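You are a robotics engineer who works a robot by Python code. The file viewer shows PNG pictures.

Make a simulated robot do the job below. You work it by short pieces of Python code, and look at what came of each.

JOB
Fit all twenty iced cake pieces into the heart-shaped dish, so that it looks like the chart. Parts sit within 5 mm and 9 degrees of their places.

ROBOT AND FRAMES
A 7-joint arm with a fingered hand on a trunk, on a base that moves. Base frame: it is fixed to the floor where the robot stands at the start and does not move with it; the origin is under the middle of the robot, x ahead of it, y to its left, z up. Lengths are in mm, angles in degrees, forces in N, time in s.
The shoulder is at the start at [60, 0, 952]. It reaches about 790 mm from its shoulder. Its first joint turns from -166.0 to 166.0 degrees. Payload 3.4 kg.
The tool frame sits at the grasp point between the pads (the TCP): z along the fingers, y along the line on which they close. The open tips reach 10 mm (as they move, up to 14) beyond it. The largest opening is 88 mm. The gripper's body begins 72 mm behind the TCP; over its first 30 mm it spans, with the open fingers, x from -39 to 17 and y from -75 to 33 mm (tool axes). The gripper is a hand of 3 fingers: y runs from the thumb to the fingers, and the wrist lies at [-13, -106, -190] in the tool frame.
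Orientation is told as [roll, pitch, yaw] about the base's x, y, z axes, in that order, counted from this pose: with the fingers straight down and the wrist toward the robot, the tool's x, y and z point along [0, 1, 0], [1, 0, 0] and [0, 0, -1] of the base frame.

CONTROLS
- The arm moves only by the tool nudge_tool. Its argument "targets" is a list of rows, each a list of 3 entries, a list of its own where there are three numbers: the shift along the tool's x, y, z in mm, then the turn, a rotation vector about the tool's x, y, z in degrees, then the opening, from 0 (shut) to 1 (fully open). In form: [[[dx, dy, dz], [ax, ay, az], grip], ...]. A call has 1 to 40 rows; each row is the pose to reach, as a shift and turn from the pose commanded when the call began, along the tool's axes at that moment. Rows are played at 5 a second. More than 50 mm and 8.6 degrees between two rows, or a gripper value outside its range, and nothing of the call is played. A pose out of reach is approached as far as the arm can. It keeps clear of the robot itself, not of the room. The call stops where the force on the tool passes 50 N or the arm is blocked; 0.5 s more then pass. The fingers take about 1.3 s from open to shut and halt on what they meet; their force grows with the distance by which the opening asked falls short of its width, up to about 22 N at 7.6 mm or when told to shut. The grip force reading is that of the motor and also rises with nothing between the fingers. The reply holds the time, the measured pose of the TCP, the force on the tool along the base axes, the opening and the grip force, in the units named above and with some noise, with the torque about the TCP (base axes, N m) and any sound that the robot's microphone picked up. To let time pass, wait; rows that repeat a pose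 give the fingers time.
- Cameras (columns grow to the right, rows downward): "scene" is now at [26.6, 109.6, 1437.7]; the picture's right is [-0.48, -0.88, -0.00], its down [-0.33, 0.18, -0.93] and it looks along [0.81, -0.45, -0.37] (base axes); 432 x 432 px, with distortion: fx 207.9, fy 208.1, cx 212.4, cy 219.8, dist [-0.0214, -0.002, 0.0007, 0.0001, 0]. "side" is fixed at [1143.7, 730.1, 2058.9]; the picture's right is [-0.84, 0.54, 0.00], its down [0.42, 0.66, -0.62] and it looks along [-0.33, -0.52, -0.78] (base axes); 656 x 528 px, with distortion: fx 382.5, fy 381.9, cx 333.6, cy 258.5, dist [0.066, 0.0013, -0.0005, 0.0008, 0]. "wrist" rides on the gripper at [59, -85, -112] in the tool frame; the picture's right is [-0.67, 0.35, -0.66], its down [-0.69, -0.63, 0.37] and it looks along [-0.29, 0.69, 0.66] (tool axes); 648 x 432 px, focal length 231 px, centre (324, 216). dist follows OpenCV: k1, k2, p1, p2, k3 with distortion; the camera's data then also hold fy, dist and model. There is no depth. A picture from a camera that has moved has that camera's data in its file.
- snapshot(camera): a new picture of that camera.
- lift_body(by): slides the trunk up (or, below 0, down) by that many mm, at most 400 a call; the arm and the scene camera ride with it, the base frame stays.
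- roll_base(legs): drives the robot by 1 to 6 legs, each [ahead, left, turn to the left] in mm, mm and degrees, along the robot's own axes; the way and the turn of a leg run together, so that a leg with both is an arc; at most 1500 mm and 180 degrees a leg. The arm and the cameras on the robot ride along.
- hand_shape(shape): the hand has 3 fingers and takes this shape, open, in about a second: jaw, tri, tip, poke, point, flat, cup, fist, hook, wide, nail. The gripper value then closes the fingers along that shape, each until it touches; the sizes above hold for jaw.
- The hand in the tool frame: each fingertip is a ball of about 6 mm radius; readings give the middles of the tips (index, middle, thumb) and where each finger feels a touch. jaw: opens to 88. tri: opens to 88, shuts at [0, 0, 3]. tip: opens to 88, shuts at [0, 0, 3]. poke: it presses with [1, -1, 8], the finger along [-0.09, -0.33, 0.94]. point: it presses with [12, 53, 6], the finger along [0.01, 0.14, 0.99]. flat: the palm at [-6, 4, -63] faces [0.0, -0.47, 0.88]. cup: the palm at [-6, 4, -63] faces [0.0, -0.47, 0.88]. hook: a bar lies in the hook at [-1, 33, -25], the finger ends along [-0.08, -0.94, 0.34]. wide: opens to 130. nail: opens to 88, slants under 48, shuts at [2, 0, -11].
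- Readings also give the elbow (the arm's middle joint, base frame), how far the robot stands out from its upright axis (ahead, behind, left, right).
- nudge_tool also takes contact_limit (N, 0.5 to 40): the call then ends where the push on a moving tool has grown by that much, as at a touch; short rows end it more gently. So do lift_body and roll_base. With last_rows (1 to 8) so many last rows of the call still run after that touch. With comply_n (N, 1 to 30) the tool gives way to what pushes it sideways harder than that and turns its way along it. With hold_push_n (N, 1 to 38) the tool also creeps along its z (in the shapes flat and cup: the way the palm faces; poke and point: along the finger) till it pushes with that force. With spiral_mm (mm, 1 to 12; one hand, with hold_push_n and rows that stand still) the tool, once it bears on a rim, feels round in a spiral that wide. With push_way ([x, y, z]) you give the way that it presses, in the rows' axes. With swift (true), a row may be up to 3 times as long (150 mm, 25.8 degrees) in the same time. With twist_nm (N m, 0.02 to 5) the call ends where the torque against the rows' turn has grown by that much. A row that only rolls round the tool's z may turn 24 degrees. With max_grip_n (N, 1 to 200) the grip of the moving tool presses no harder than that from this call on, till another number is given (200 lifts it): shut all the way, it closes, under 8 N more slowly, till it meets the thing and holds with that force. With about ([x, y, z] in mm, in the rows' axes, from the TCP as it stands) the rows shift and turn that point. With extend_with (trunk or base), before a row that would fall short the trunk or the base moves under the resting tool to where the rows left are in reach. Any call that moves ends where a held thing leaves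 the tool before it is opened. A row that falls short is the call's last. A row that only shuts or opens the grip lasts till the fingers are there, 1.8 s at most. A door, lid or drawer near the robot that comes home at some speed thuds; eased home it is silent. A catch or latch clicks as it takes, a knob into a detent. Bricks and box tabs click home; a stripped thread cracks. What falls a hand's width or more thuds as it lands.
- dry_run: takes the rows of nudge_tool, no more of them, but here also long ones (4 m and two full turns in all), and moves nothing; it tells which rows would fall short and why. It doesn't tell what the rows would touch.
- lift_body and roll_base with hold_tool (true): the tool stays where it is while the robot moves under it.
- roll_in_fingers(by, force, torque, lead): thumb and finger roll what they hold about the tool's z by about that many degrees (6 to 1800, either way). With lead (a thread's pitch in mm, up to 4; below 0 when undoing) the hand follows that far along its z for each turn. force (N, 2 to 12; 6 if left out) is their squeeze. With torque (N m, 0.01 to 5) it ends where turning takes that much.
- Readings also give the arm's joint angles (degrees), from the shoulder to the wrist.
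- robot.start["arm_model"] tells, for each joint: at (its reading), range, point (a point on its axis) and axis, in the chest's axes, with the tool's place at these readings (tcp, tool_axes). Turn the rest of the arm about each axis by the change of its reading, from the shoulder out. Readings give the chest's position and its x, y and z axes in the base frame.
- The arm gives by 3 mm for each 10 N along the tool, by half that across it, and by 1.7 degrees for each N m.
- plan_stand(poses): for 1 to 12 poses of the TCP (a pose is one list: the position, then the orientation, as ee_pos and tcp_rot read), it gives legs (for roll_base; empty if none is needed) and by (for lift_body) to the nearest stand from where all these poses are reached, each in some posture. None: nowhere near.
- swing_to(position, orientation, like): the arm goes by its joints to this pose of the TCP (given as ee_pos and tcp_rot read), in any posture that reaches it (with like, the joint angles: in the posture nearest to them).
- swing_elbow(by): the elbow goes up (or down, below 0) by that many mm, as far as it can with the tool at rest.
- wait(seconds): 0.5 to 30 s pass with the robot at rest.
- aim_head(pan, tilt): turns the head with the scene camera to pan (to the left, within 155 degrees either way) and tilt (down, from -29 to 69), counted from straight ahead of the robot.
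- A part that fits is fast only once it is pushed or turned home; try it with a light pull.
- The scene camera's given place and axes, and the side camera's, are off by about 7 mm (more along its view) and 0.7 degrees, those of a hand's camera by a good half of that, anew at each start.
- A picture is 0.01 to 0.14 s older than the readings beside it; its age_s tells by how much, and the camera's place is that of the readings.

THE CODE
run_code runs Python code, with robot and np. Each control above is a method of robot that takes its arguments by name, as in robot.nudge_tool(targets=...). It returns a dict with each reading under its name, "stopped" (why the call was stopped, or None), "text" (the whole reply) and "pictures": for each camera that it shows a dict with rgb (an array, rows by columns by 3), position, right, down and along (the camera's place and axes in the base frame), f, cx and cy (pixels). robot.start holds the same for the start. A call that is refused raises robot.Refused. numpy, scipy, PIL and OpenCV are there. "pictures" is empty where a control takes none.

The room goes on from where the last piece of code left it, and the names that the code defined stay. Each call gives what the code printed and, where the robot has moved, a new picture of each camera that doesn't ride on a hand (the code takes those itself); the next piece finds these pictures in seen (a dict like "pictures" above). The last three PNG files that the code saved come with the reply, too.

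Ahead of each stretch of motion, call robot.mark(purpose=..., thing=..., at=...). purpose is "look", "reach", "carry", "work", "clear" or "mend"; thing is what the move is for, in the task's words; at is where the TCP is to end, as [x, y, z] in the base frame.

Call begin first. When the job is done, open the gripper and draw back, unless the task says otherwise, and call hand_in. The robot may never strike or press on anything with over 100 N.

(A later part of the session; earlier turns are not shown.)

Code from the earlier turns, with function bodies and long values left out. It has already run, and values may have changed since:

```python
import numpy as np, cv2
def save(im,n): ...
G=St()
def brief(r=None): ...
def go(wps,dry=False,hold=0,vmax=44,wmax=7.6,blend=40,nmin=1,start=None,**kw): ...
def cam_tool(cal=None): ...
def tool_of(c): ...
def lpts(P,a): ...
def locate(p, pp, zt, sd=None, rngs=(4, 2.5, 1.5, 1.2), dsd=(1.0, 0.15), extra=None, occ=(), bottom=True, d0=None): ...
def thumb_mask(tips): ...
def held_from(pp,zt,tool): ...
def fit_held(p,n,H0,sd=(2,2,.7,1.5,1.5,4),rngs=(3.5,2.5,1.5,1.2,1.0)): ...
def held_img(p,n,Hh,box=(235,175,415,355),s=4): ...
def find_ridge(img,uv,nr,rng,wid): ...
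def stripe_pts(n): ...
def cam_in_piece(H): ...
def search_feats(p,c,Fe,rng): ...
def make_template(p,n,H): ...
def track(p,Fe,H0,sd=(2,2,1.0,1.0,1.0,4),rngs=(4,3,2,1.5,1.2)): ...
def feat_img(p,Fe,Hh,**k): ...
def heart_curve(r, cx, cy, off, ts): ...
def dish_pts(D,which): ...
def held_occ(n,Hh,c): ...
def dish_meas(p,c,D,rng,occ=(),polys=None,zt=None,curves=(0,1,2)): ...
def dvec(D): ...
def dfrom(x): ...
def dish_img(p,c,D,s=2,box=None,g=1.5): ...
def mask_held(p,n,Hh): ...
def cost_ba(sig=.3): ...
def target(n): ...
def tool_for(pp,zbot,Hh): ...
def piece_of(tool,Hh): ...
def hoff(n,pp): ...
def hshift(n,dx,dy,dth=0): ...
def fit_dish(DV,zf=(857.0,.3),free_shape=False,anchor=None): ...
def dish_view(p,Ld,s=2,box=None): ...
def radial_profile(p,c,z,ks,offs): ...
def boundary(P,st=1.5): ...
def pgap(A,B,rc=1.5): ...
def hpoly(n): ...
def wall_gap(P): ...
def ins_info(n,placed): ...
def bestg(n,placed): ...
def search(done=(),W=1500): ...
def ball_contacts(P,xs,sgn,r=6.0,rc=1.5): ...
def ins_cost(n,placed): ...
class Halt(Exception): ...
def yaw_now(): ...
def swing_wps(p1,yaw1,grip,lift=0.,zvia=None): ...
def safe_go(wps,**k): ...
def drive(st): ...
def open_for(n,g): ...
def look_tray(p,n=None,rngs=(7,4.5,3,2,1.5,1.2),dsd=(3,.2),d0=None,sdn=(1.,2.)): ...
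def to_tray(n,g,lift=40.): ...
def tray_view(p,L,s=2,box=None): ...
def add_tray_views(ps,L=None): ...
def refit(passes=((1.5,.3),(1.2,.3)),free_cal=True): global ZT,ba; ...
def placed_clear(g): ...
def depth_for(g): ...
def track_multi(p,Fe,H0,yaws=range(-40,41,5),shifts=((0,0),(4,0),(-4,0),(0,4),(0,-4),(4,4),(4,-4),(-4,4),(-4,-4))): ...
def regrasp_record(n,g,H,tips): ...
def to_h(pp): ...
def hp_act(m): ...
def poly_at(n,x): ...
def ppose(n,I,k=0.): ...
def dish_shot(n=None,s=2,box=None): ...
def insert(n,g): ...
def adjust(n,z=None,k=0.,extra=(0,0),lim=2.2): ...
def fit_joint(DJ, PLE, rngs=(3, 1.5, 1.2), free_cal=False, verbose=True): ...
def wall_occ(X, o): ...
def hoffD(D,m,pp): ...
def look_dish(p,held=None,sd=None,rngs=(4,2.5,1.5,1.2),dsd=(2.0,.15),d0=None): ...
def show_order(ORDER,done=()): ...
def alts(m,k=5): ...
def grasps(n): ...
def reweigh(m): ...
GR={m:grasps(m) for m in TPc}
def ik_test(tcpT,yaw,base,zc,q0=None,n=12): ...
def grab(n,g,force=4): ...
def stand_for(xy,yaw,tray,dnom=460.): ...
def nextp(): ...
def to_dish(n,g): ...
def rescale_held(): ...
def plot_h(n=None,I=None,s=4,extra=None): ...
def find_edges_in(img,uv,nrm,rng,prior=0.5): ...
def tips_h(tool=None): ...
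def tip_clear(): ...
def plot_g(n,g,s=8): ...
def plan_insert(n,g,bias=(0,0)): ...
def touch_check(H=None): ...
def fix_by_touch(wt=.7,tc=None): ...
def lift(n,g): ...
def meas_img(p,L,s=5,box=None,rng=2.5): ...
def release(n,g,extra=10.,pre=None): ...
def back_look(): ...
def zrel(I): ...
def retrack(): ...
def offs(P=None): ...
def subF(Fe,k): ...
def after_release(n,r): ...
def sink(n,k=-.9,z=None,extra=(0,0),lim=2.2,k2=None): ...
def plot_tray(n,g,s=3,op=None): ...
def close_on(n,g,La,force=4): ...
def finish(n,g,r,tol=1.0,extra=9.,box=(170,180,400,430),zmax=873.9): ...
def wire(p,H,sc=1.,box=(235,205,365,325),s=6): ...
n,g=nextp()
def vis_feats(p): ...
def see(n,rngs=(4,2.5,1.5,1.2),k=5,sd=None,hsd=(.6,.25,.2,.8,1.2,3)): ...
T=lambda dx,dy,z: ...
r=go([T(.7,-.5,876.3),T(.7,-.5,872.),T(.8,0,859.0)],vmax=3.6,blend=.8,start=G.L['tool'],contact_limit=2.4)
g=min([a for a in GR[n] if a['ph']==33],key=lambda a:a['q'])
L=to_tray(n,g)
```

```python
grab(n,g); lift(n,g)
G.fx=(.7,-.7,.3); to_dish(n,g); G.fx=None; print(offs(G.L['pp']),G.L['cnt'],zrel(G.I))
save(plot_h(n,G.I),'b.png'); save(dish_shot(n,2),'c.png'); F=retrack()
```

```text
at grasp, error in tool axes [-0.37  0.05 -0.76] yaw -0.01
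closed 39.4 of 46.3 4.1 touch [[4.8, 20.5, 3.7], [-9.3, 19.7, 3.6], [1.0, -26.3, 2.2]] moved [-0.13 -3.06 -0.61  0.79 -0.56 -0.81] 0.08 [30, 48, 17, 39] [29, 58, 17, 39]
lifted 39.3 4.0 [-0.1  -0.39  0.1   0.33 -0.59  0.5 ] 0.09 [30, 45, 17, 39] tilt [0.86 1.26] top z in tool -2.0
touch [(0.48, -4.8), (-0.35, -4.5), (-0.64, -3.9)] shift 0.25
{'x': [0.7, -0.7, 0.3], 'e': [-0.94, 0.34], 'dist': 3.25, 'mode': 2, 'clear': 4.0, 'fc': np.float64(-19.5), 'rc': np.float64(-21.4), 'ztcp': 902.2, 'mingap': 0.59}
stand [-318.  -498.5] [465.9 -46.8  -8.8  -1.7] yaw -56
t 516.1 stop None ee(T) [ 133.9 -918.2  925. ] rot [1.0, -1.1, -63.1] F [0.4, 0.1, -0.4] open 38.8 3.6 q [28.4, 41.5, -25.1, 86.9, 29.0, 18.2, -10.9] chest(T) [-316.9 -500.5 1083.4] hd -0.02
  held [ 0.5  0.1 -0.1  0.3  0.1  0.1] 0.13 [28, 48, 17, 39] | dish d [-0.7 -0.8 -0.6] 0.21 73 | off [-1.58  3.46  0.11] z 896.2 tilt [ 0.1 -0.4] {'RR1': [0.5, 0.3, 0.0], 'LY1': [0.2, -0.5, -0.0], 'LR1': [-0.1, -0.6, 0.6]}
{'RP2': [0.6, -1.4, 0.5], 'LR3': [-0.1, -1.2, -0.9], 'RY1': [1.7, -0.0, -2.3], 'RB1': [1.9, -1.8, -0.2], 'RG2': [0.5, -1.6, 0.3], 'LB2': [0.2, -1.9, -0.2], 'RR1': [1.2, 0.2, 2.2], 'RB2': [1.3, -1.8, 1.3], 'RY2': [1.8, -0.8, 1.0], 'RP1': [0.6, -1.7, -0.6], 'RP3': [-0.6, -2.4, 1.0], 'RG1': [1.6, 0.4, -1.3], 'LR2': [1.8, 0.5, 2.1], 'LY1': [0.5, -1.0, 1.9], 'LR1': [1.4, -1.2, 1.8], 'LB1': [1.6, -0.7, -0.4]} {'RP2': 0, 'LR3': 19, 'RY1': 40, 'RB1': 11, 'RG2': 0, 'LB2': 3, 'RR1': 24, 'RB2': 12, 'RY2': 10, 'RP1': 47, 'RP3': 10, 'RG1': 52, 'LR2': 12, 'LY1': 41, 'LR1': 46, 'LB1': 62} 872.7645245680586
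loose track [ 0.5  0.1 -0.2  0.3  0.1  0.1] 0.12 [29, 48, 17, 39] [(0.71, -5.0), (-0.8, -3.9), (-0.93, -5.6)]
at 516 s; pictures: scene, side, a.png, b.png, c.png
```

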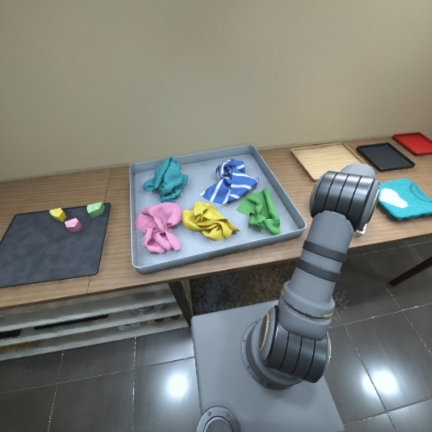

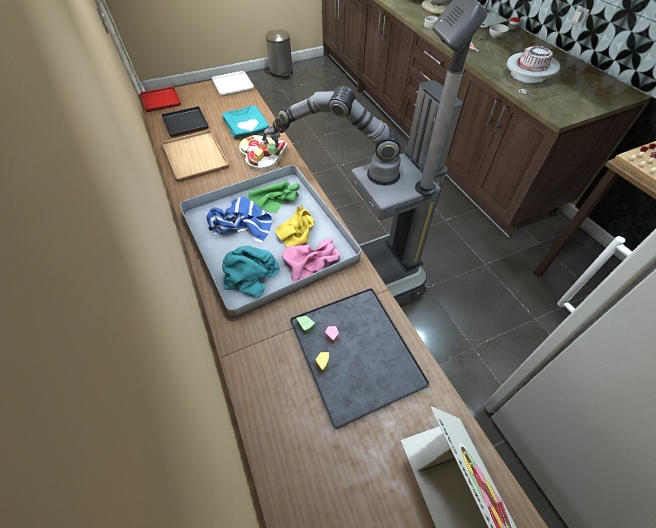

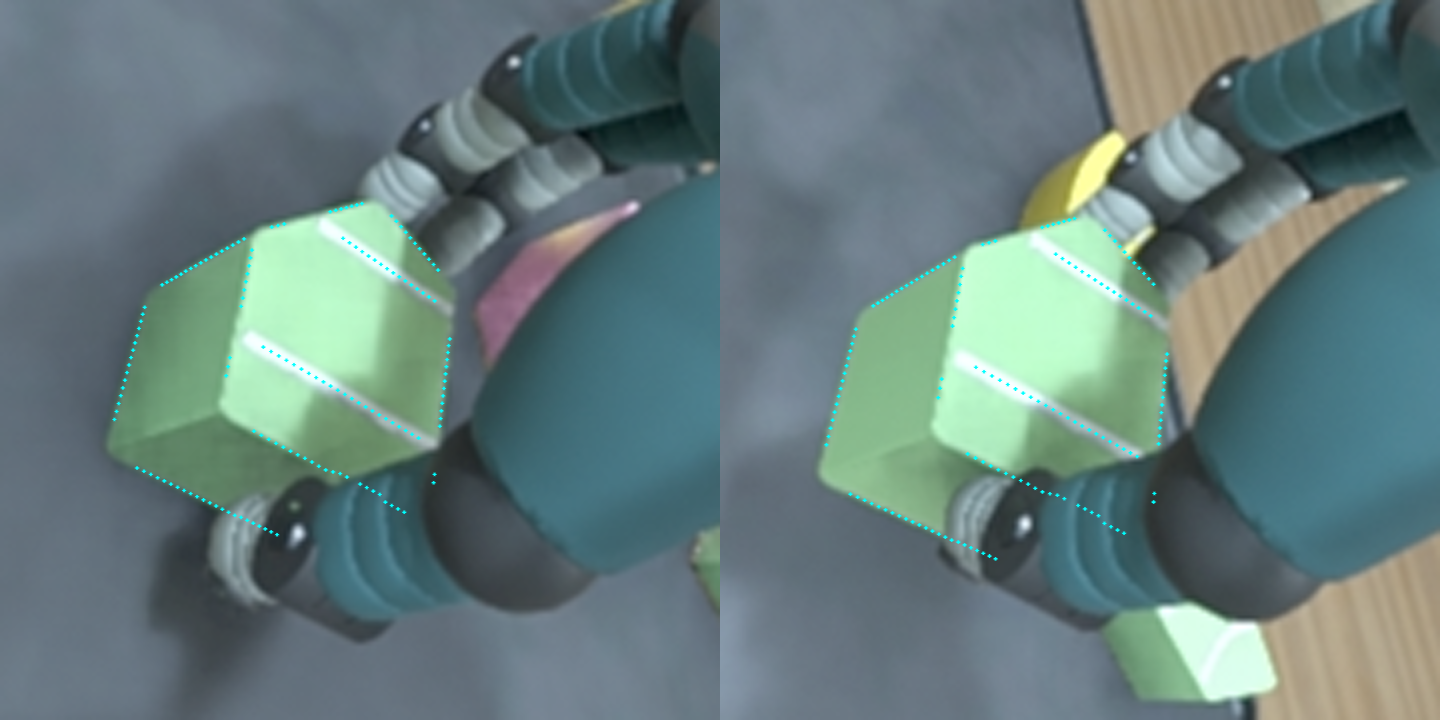

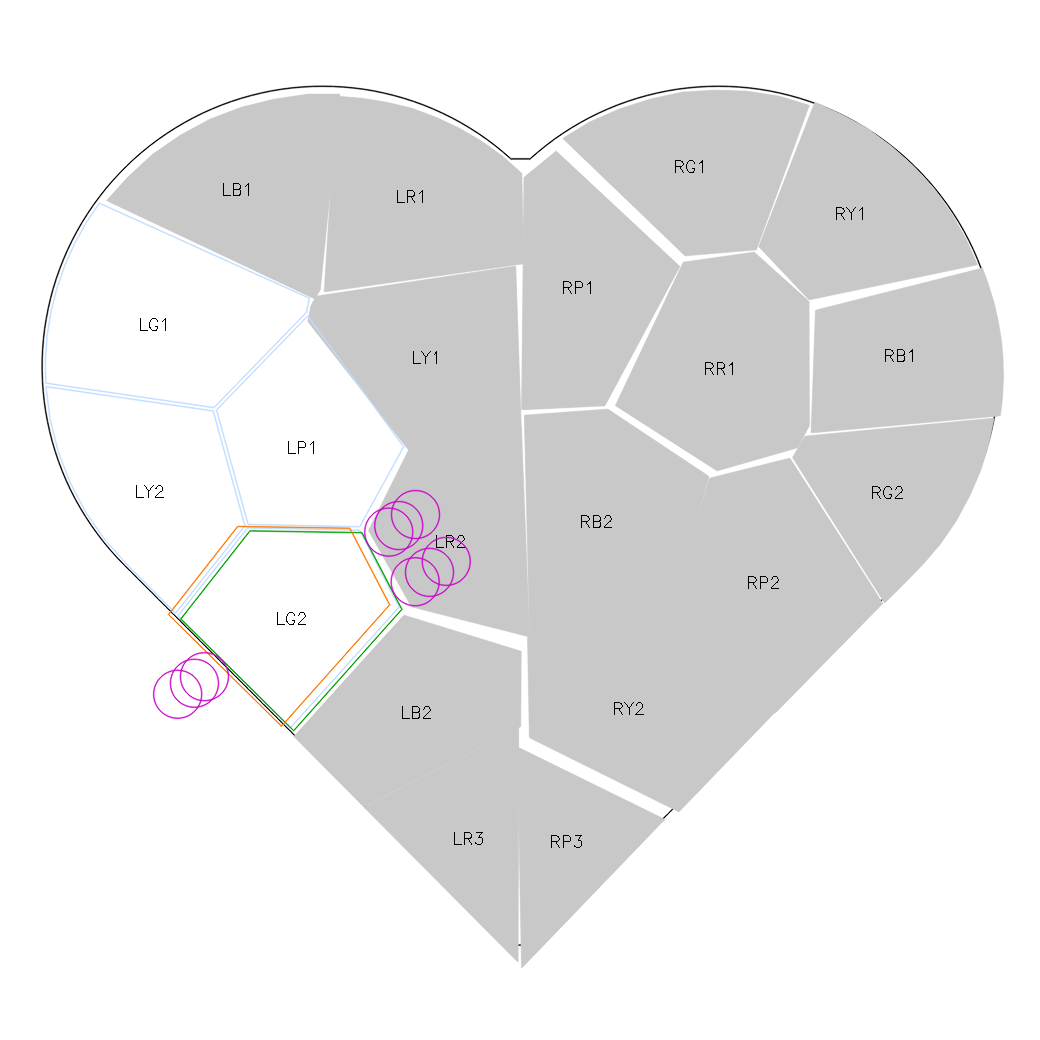

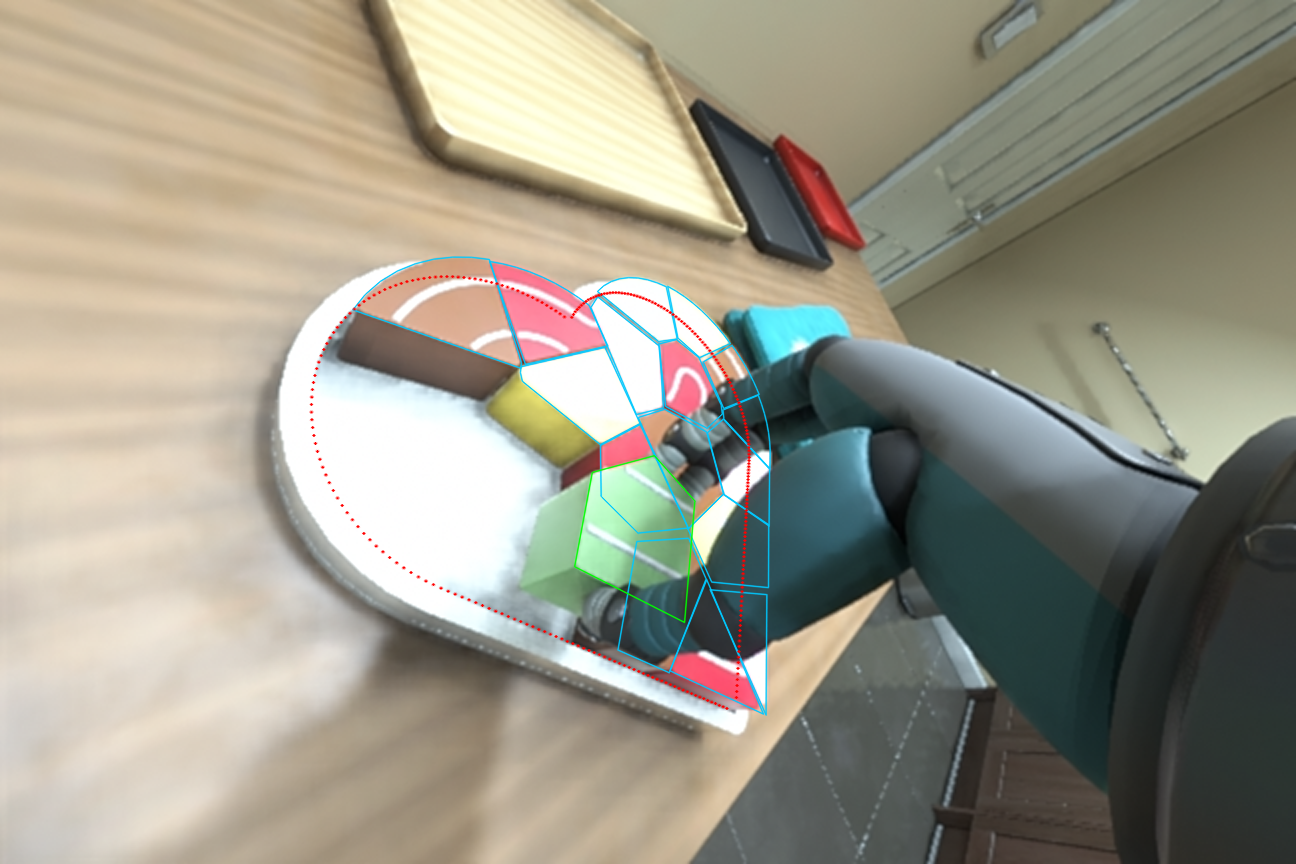

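```python
G.H0=G.H; G.I.update(x=np.array([.8,-.5,.3]),mode=1,e=np.array([-.66,.75]),dist=4.0)
r=insert(n,g); finish(n,g,r,tol=1.0,box=(160,170,420,400))
```

```text
stop: None [-0.4, -0.2, -0.9] zr 872.8
  held [-0.   0.  -0.  -0.  -0.2 -0.2] 0.17 [12, 49, 11, 39] | dish d [-0.8 -0.9  0.4] 0.18 91 | off [0.91 0.73 0.84] z 872.1 tilt [0.4 0.2] {'RR1': [0.7, 0.4, 0.1], 'LR1': [-0.4, -0.7, 0.1]}
t 518.2 stop None ee(T) [ 130.9 -920.7  899.9] rot [0.5, -1.5, -62.6] F [-0.4, -0.2, -0.9] open 38.8 3.9 q [31.2, 43.5, -21.6, 87.6, 29.9, 14.3, -13.5] chest(T) [-316.9 -500.5 1083.4] hd -0.02
index [-34.  107.6] z 897.5 {'LR2': -9.4} wall 52.0
middle [-26.4  95.6] z 896.7 {'LB2': 3.8, 'LR2': -10.1} wall 48.9
thumb [-76.8  73.3] z 898.4 {} wall -2.5
not released [[4.5, 19.9, 4.5], [-9.4, 18.5, 2.8], [0.6, -26.1, 1.9]]
at 518 s; pictures: scene, side, b.png
```

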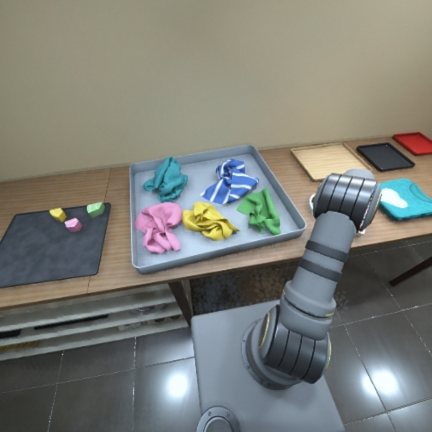

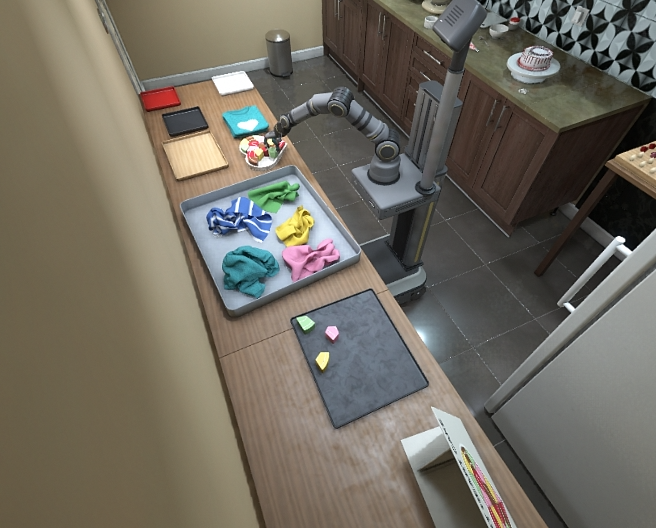

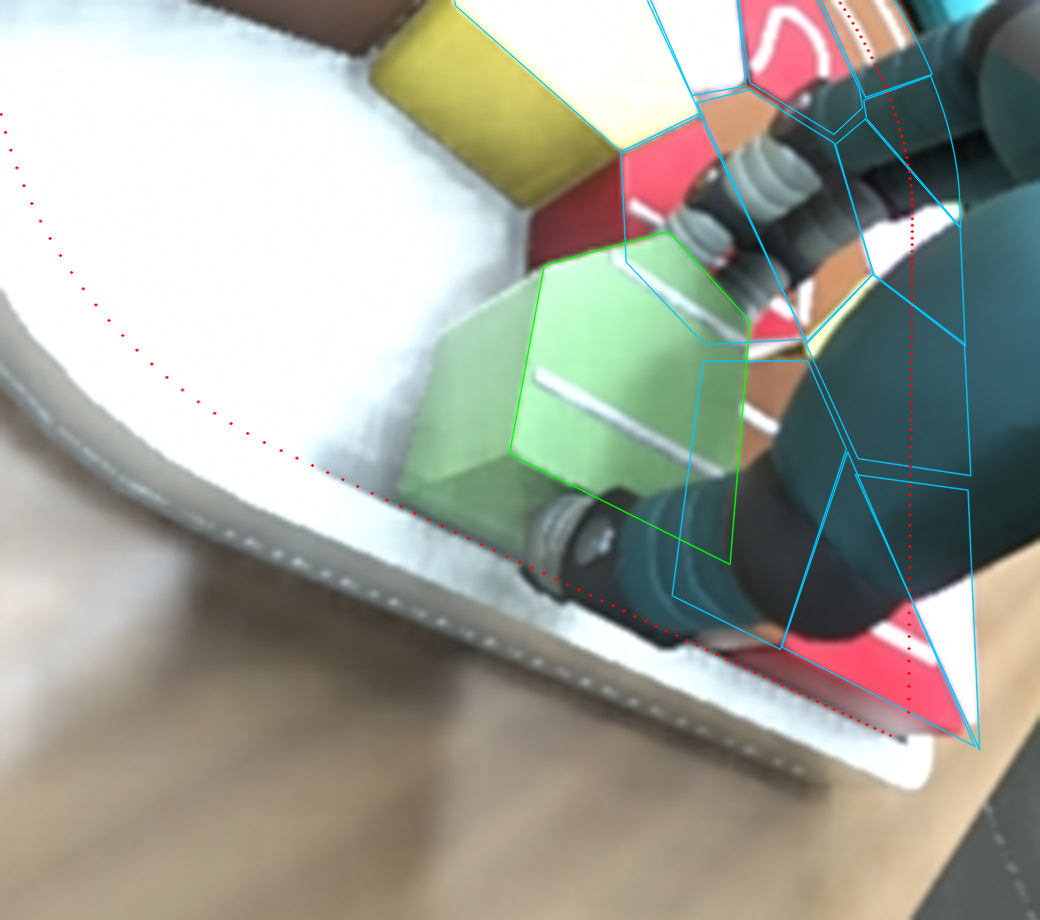

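```python
release(n,g,extra=9.,pre=np.array([-.2,-1.6,.3])); brief(); print(offs())
save(dish_shot(None,4,(160,170,420,400)),'a.png')
```

```text
released LG2 touch None track [1.42 0.68 1.72] off [1.79 0.55 1.88] z 858.5 tilt [-0.4 -0.2] 0.08 [0, 50, 0, 39]
t 519.9 stop None ee(T) [ 128.9 -921.3  900.9] rot [0.5, -1.5, -62.6] F [-0.3, -0.9, -0.4] open 48.3 0.0 q [31.5, 43.2, -21.3, 88.1, 29.9, 14.1, -13.8] chest(T) [-316.9 -500.5 1083.4] hd -0.02
{'RP2': [0.6, -1.4, 0.5], 'LR3': [0.0, -1.2, -0.5], 'RY1': [1.6, 0.3, -2.5], 'RB1': [1.9, -1.9, -0.1], 'RG2': [0.5, -1.6, 0.3], 'LB2': [0.9, -1.4, -0.1], 'RR1': [1.2, 0.5, 2.3], 'RB2': [1.3, -1.9, 1.4], 'RY2': [1.8, -0.8, 1.1], 'RP1': [0.5, -1.6, -0.5], 'RP3': [-0.8, -2.3, 0.8], 'RG1': [1.6, 0.5, -1.1], 'LR2': [1.5, 0.4, 2.5], 'LY1': [0.4, -0.9, 2.0], 'LR1': [1.6, -1.4, 1.2], 'LB1': [1.6, -0.6, -0.1], 'LG2': [1.8, 0.6, 1.9]}
at 520 s; pictures: scene, side, a.png
```

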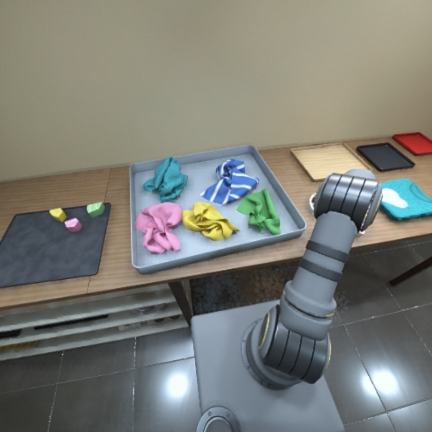

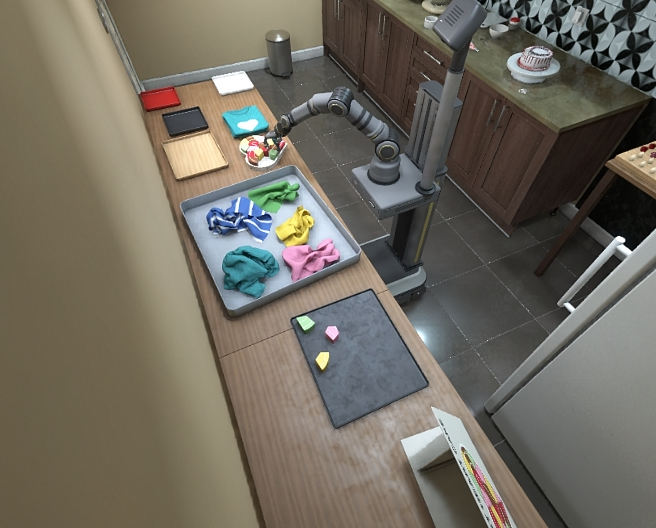

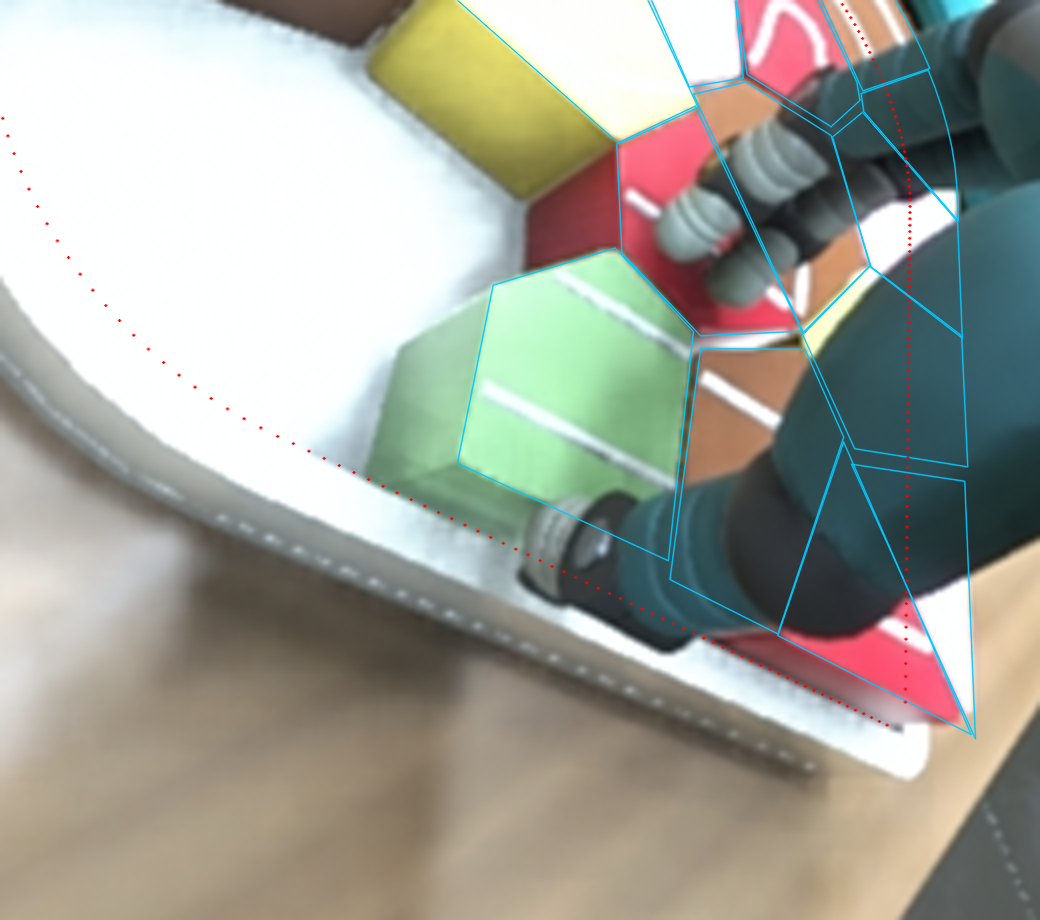

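```python
n,g=nextp(); _=plot_tray(n,g); alts(n,5); L=to_tray(n,g)
save(tray_view(G.hov,L),'a.png'); save(plot_g(n,g,5),'c.png'); Lb=back_look()
```

```text
{'LG1': 46.8, 'LY2': 40.2}
    LP1 q 10 ph 141.0 w 44 (-5, -6, -10) 0.77 8 off -3.0 yaw 123 52 yc 20.9
    LP1 q 12 ph 330.0 w 44 (3, 3, 14) 0.4 10 off 2.0 yaw -48 -119 yc 4.7
    LP1 q 14 ph 33.0 w 40 (3, 3, 16) 0.35 11 off 1.0 yaw 15 -56 yc -1.4
    LP1 q 16 ph 201.0 w 39 (-6, -6, -14) 0.74 13 off -3.0 yaw 183 112 yc 261.9
    LP1 q 21 ph 165.0 w 44 (30, -30, 12) 0.48 14 off 1.0 yaw 147 76 yc 103.9
stand [-294.  -149.7] [464.2  27.3 -12.8  -1.2]
t 528.5 stop None ee(T) [277.5 103.3 914.8] rot [0.2, -0.1, 7.2] F [-0.5, -0.3, 0.0] open 48.3 0.1 q [-40.6, 41.6, -17.3, 85.9, 5.3, 17.9, 12.1] chest(T) [-293.6 -154.2 1084.8] hd -0.09
d [ 0.48 -1.52 -0.56 -0.16 -0.13 -0.01] med 0.09 piece [-0.33 -0.1   0.51] [0.38 0.31 0.55] 56 0.08419863328643833
{'RP2': 0, 'LR3': 0, 'RY1': 0, 'RB1': 0, 'RG2': 0, 'LB2': 0, 'RR1': 0, 'RB2': 0, 'RY2': 0, 'RP1': 0, 'RP3': 0, 'RG1': 0, 'LR2': 0, 'LY1': 0, 'LR1': 0, 'LB1': 0, 'LG2': 0} 0 {'RP2': [0.6, -1.4, 0.5], 'LR3': [0.0, -1.2, -0.5], 'RY1': [1.6, 0.3, -2.5], 'RB1': [1.9, -1.9, -0.1], 'RG2': [0.5, -1.6, 0.3], 'LB2': [0.9, -1.4, -0.1], 'RR1': [1.2, 0.5, 2.3], 'RB2': [1.3, -1.9, 1.4], 'RY2': [1.8, -0.8, 1.1], 'RP1': [0.5, -1.6, -0.5], 'RP3': [-0.8, -2.3, 0.8], 'RG1': [1.6, 0.5, -1.1], 'LR2': [1.5, 0.4, 2.5], 'LY1': [0.4, -0.9, 2.0], 'LR1': [1.6, -1.4, 1.2], 'LB1': [1.6, -0.6, -0.1], 'LG2': [1.8, 0.6, 1.9]}
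at 529 s; pictures: scene, side, a.png, c.png
```

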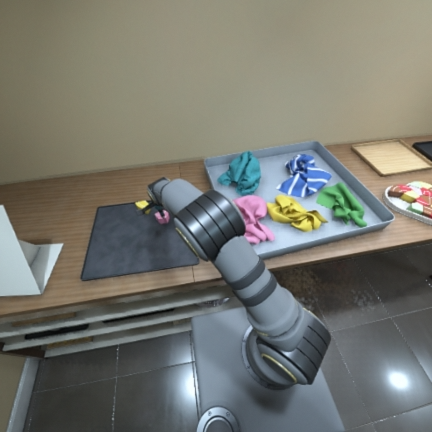

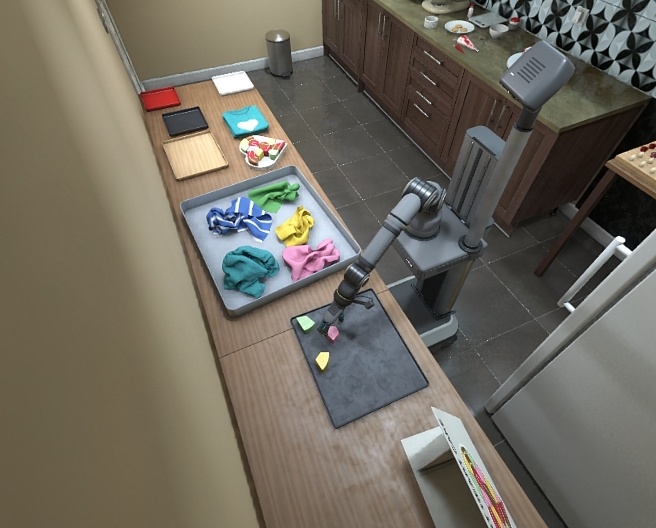

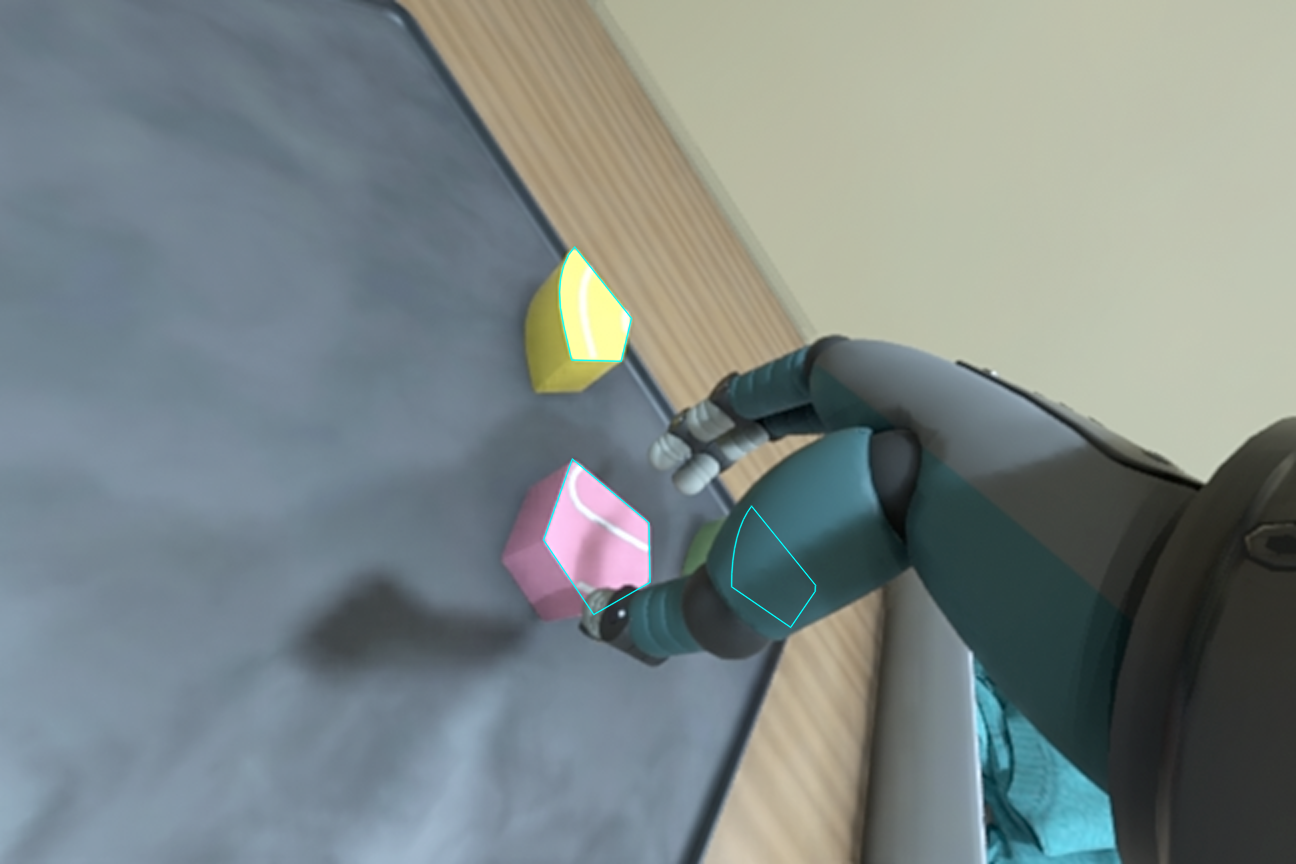

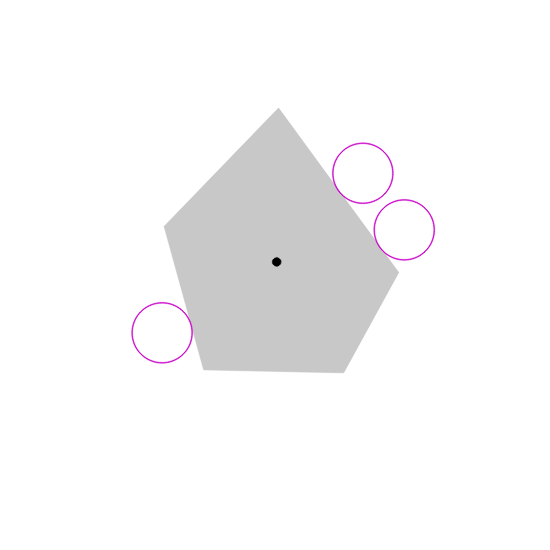

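```python
grab(n,g); lift(n,g)
G.fx=(.5,-.6,1.2); to_dish(n,g); G.fx=None; print(offs(G.L['pp']),G.L['cnt'],zrel(G.I))
save(plot_h(n,G.I),'b.png'); save(dish_shot(n,2),'c.png'); F=retrack()
```

```text
at grasp, error in tool axes [-0.69  0.29  0.25] yaw 0.13
closed 36.1 of 39.8 4.1 touch [[3.8, 17.6, 2.9], [-10.0, 19.3, 3.9], [-0.7, -21.6, 2.2]] moved [-0.46 -1.79 -0.26 -0.06  0.67 -0.22] 0.12 [36, 41, 17, 24] [35, 42, 17, 26]
lifted 36.1 4.4 [-0.08  0.22 -0.26  0.09 -0.18 -0.21] 0.08 [36, 42, 16, 24] tilt [-0.84 -0.16] top z in tool -3.0
touch [(0.68, -6.0), (0.66, -6.5), (-0.19, -4.5)] shift 0.3
{'x': [0.5, -0.6, 1.2], 'e': [-0.87, 0.5], 'dist': 7.15, 'mode': 2, 'clear': 1.3, 'fc': np.float64(-20.8), 'rc': np.float64(11.6), 'ztcp': 902.2, 'mingap': -0.51}
stand [-300.   -517.06] [467.5 -42.7 -11.8  -1.6] yaw -55
t 540.3 stop None ee(T) [ 174.8 -912.8  922.6] rot [-0.7, 0.2, -61.9] F [0.4, 0.2, 0.1] open 34.5 4.4 q [21.2, 44.1, -30.2, 84.7, 27.7, 21.1, -5.7] chest(T) [-300.1 -517.4 1085.6] hd 0.06
  held [ 0.2  0.2 -0.1  0.4 -1.5  0.2] 0.22 [30, 42, 15, 24] | dish d [-0.   0.5  1. ] 0.15 52 | off [-4.75  2.67  0.95] z 894.8 tilt [1.3 0.3] {'LB1': [-0.2, -0.0, -1.2]}
{'RP2': [0.6, -1.4, 0.5], 'LR3': [-0.1, -1.1, 0.2], 'RY1': [1.6, 0.4, -2.5], 'RB1': [1.9, -1.9, -0.1], 'RG2': [0.5, -1.6, 0.3], 'LB2': [1.3, -1.4, 0.1], 'RR1': [1.2, 0.5, 2.3], 'RB2': [1.3, -1.9, 1.4], 'RY2': [1.5, -1.1, 0.8], 'RP1': [0.6, -1.7, -0.7], 'RP3': [-0.8, -2.6, 0.8], 'RG1': [1.6, 0.4, -1.2], 'LR2': [1.5, 0.4, 2.5], 'LY1': [0.4, -0.5, 2.5], 'LR1': [1.9, -1.6, 0.8], 'LB1': [1.6, -0.8, -1.4], 'LG2': [2.0, 0.4, 1.6]} {'RP2': 0, 'LR3': 24, 'RY1': 15, 'RB1': 0, 'RG2': 0, 'LB2': 25, 'RR1': 0, 'RB2': 0, 'RY2': 23, 'RP1': 19, 'RP3': 33, 'RG1': 31, 'LR2': 0, 'LY1': 4, 'LR1': 38, 'LB1': 60, 'LG2': 20} 873.6541309445297
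loose track [ 0.2  0.4  0.   0.7 -1.7  0.2] 0.22 [31, 42, 13, 24] [(-0.35, -6.6), (-0.15, -5.0), (0.2, -4.7)]
at 540 s; pictures: scene, side, a.png, b.png, c.png
```

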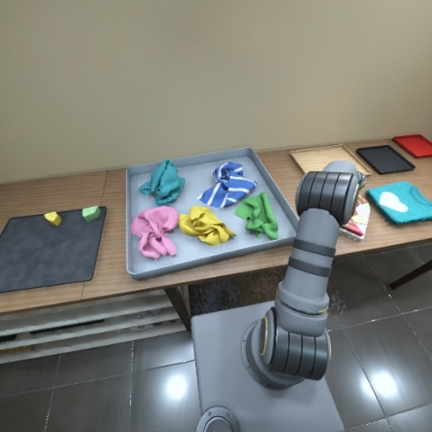

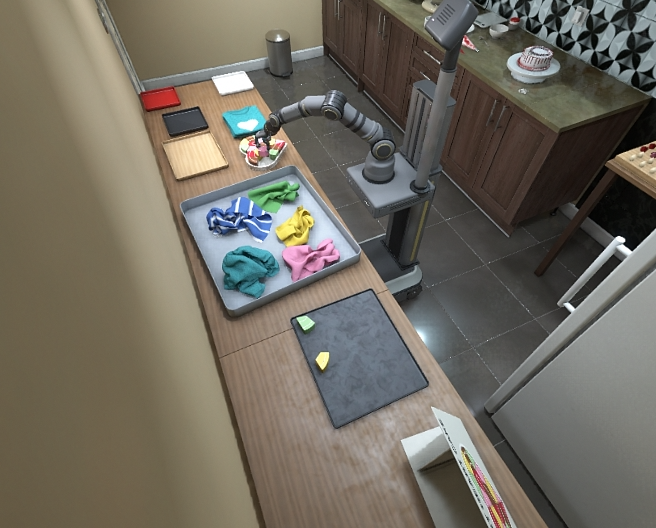

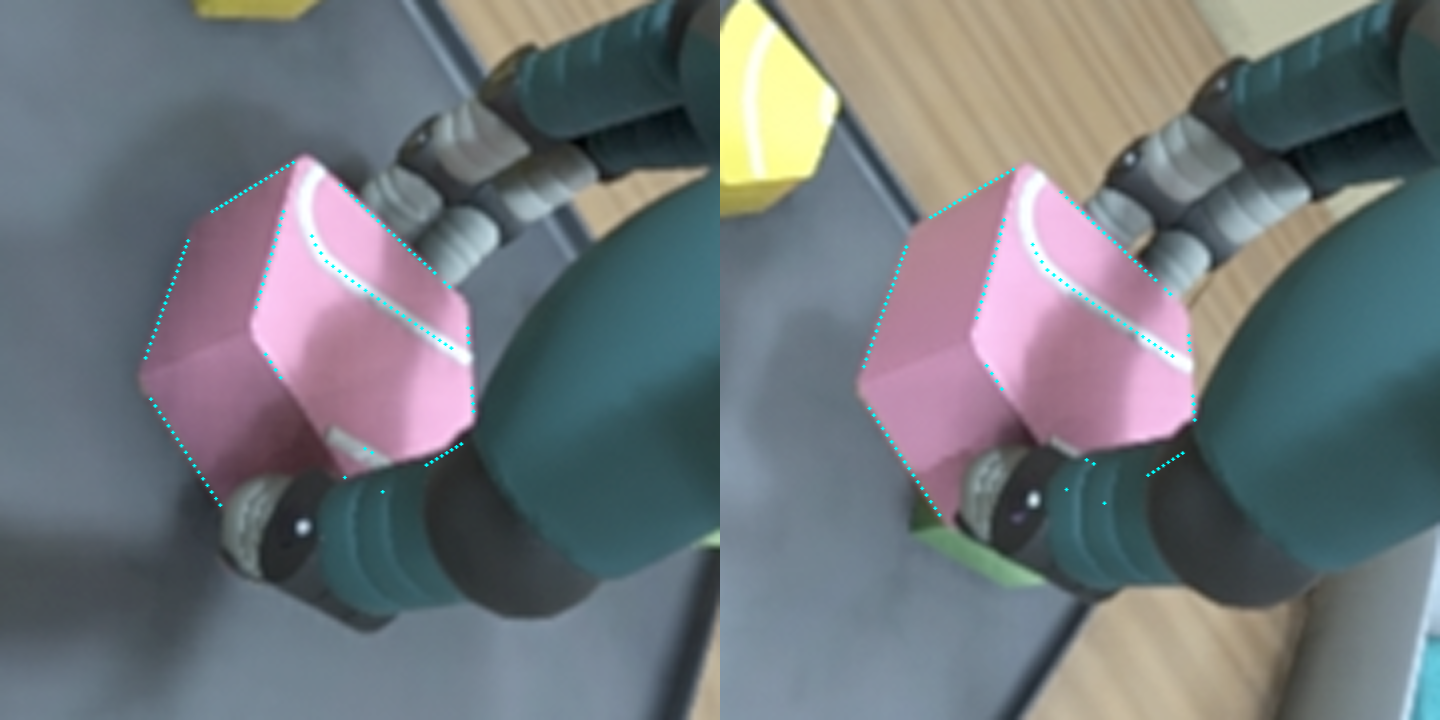

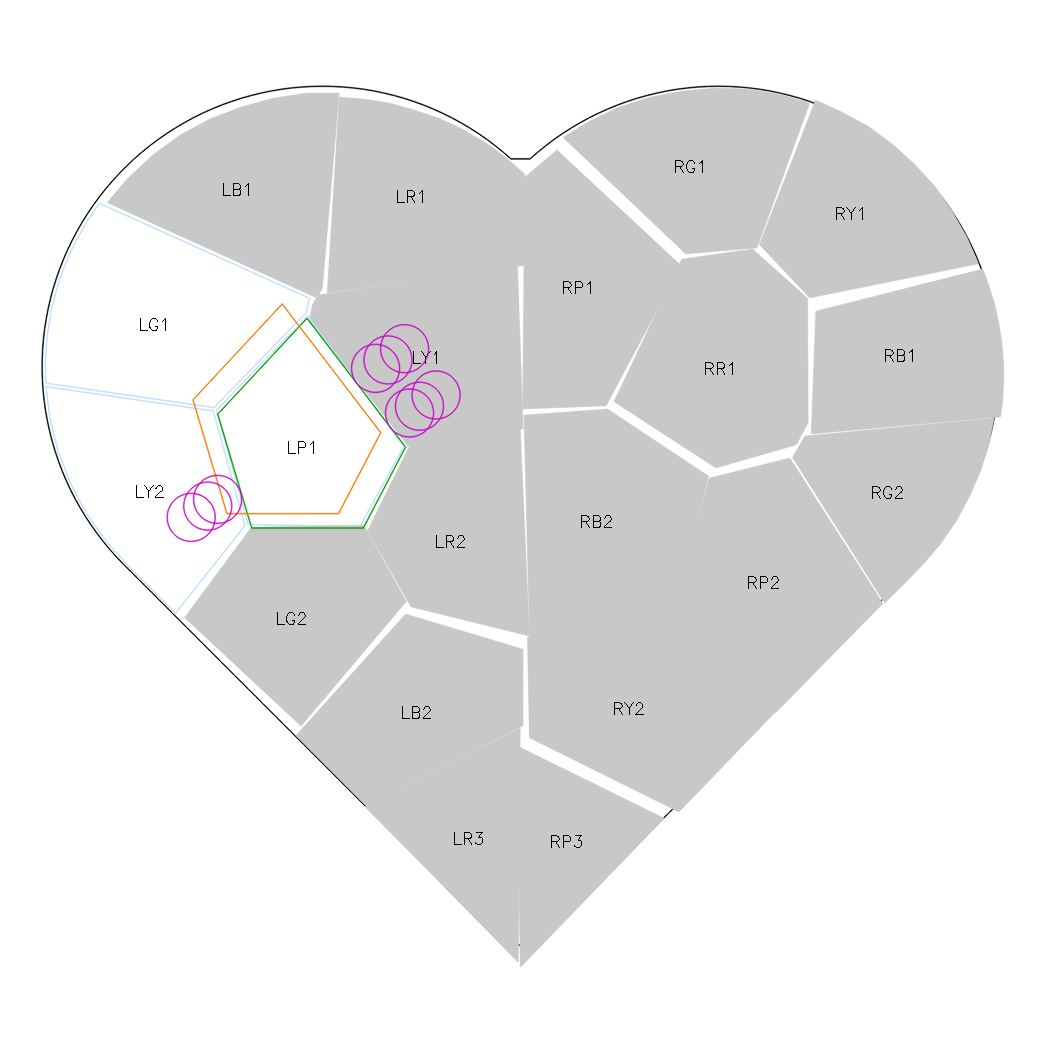

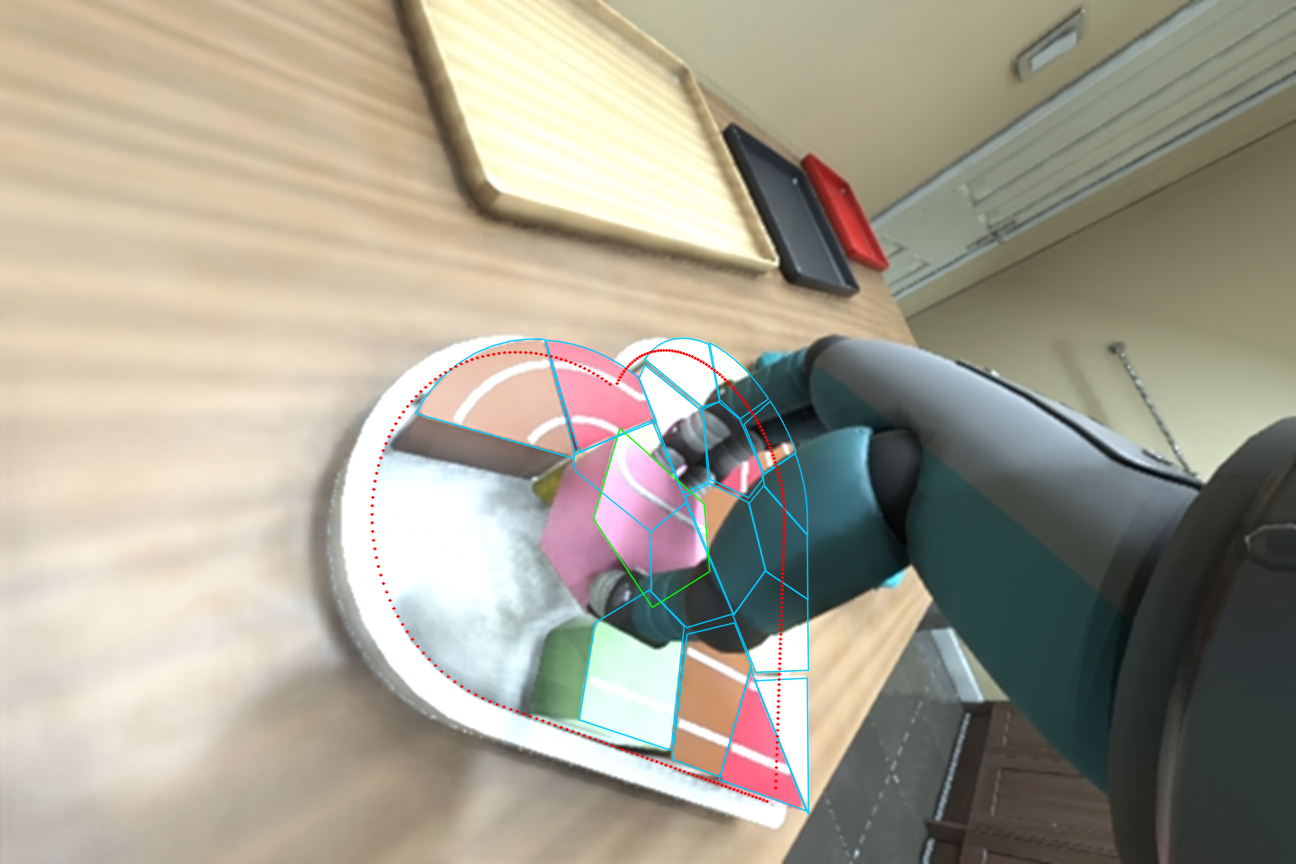

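```python
G.H0=G.H; G.I.update(x=np.array([.6,-.7,1.2]),mode=1)
r=insert(n,g); finish(n,g,r,tol=.9,zmax=874.6,box=(160,150,420,400))
```

```text
stop: None [-0.6, 1.1, 0.4] zr 873.7
  held [ 0.1 -0.1 -0.2  0.6 -0.1  0.5] 0.23 [26, 41, 8, 24] | dish d [-0.9  0.2 -0.5] 0.17 50 | off [-0.42 -0.05  0.95] z 874.0 tilt [ 0.6 -0.4] {'LB2': [-0.1, -0.5, 0.4]}
t 542.2 stop None ee(T) [ 171.7 -918.   901.2] rot [0.4, -0.2, -61.4] F [-0.6, 1.1, 0.4] open 34.5 4.2 q [25.6, 45.4, -25.4, 85.2, 29.6, 17.4, -9.5] chest(T) [-300.1 -517.5 1085.6] hd 0.06
index [-37.5 148.3] z 897.5 {'LY1': -10.7} wall 62.0
middle [-28.8 136.7] z 898.3 {'LR2': 2.7, 'LY1': -10.3} wall 67.5
thumb [-75.  117.4] z 899.3 {'LG2': 5.9} wall 30.0
not released [[3.7, 17.9, 4.1], [-10.0, 19.3, 2.9], [-0.8, -20.6, 2.1]]
at 542 s; pictures: scene, side, b.png
```

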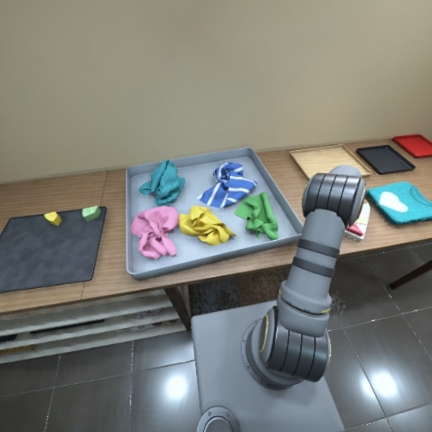

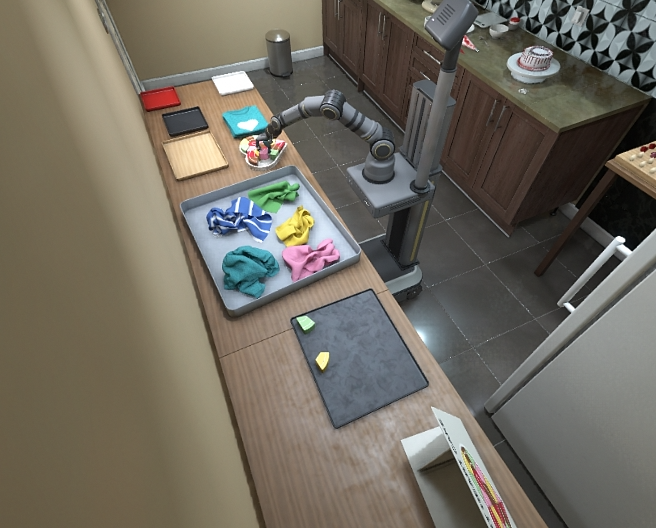

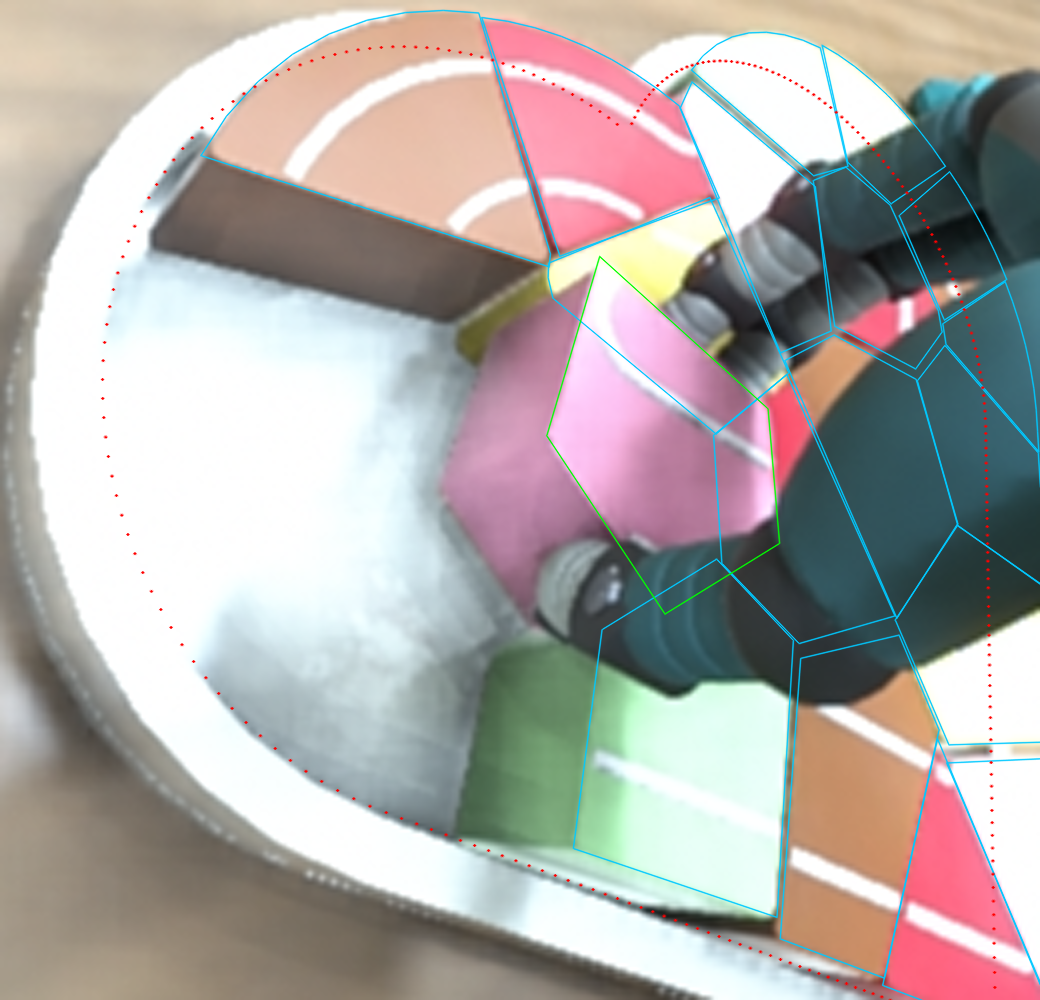

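```python
release(n,g,extra=9.,pre=np.array([1.0,-.8,0.])); brief(); print(offs())
save(dish_shot(None,4,(160,150,420,400)),'a.png')
```

```text
released LP1 touch None track [ 1.58 -1.31  1.48] off [ 1.97 -1.42  1.31] z 858.9 tilt [ 0.4 -0.4] 0.18 [0, 44, 0, 24]
t 543.7 stop None ee(T) [ 170.5 -918.6  900.5] rot [0.4, -0.2, -61.4] F [-0.7, -0.2, -0.1] open 42.5 0.1 q [25.9, 45.3, -25.2, 85.3, 29.6, 17.4, -9.7] chest(T) [-300.1 -517.5 1085.6] hd 0.06
{'RP2': [0.6, -1.4, 0.5], 'LR3': [-0.1, -1.1, 0.1], 'RY1': [1.7, 0.4, -2.4], 'RB1': [1.9, -1.9, -0.1], 'RG2': [0.5, -1.6, 0.3], 'LB2': [1.4, -1.2, 0.5], 'RR1': [1.2, 0.5, 2.3], 'RB2': [1.3, -1.9, 1.4], 'RY2': [1.5, -1.1, 1.0], 'RP1': [0.6, -1.7, -0.6], 'RP3': [-0.9, -2.4, 0.9], 'RG1': [1.7, 0.4, -1.0], 'LR2': [1.8, 0.4, 2.4], 'LY1': [0.5, -0.5, 2.5], 'LR1': [1.9, -1.6, 0.9], 'LB1': [1.7, -0.7, -0.6], 'LG2': [1.8, 0.2, 1.9], 'LP1': [2.0, -1.4, 1.3]}
at 544 s; pictures: scene, side, a.png
```

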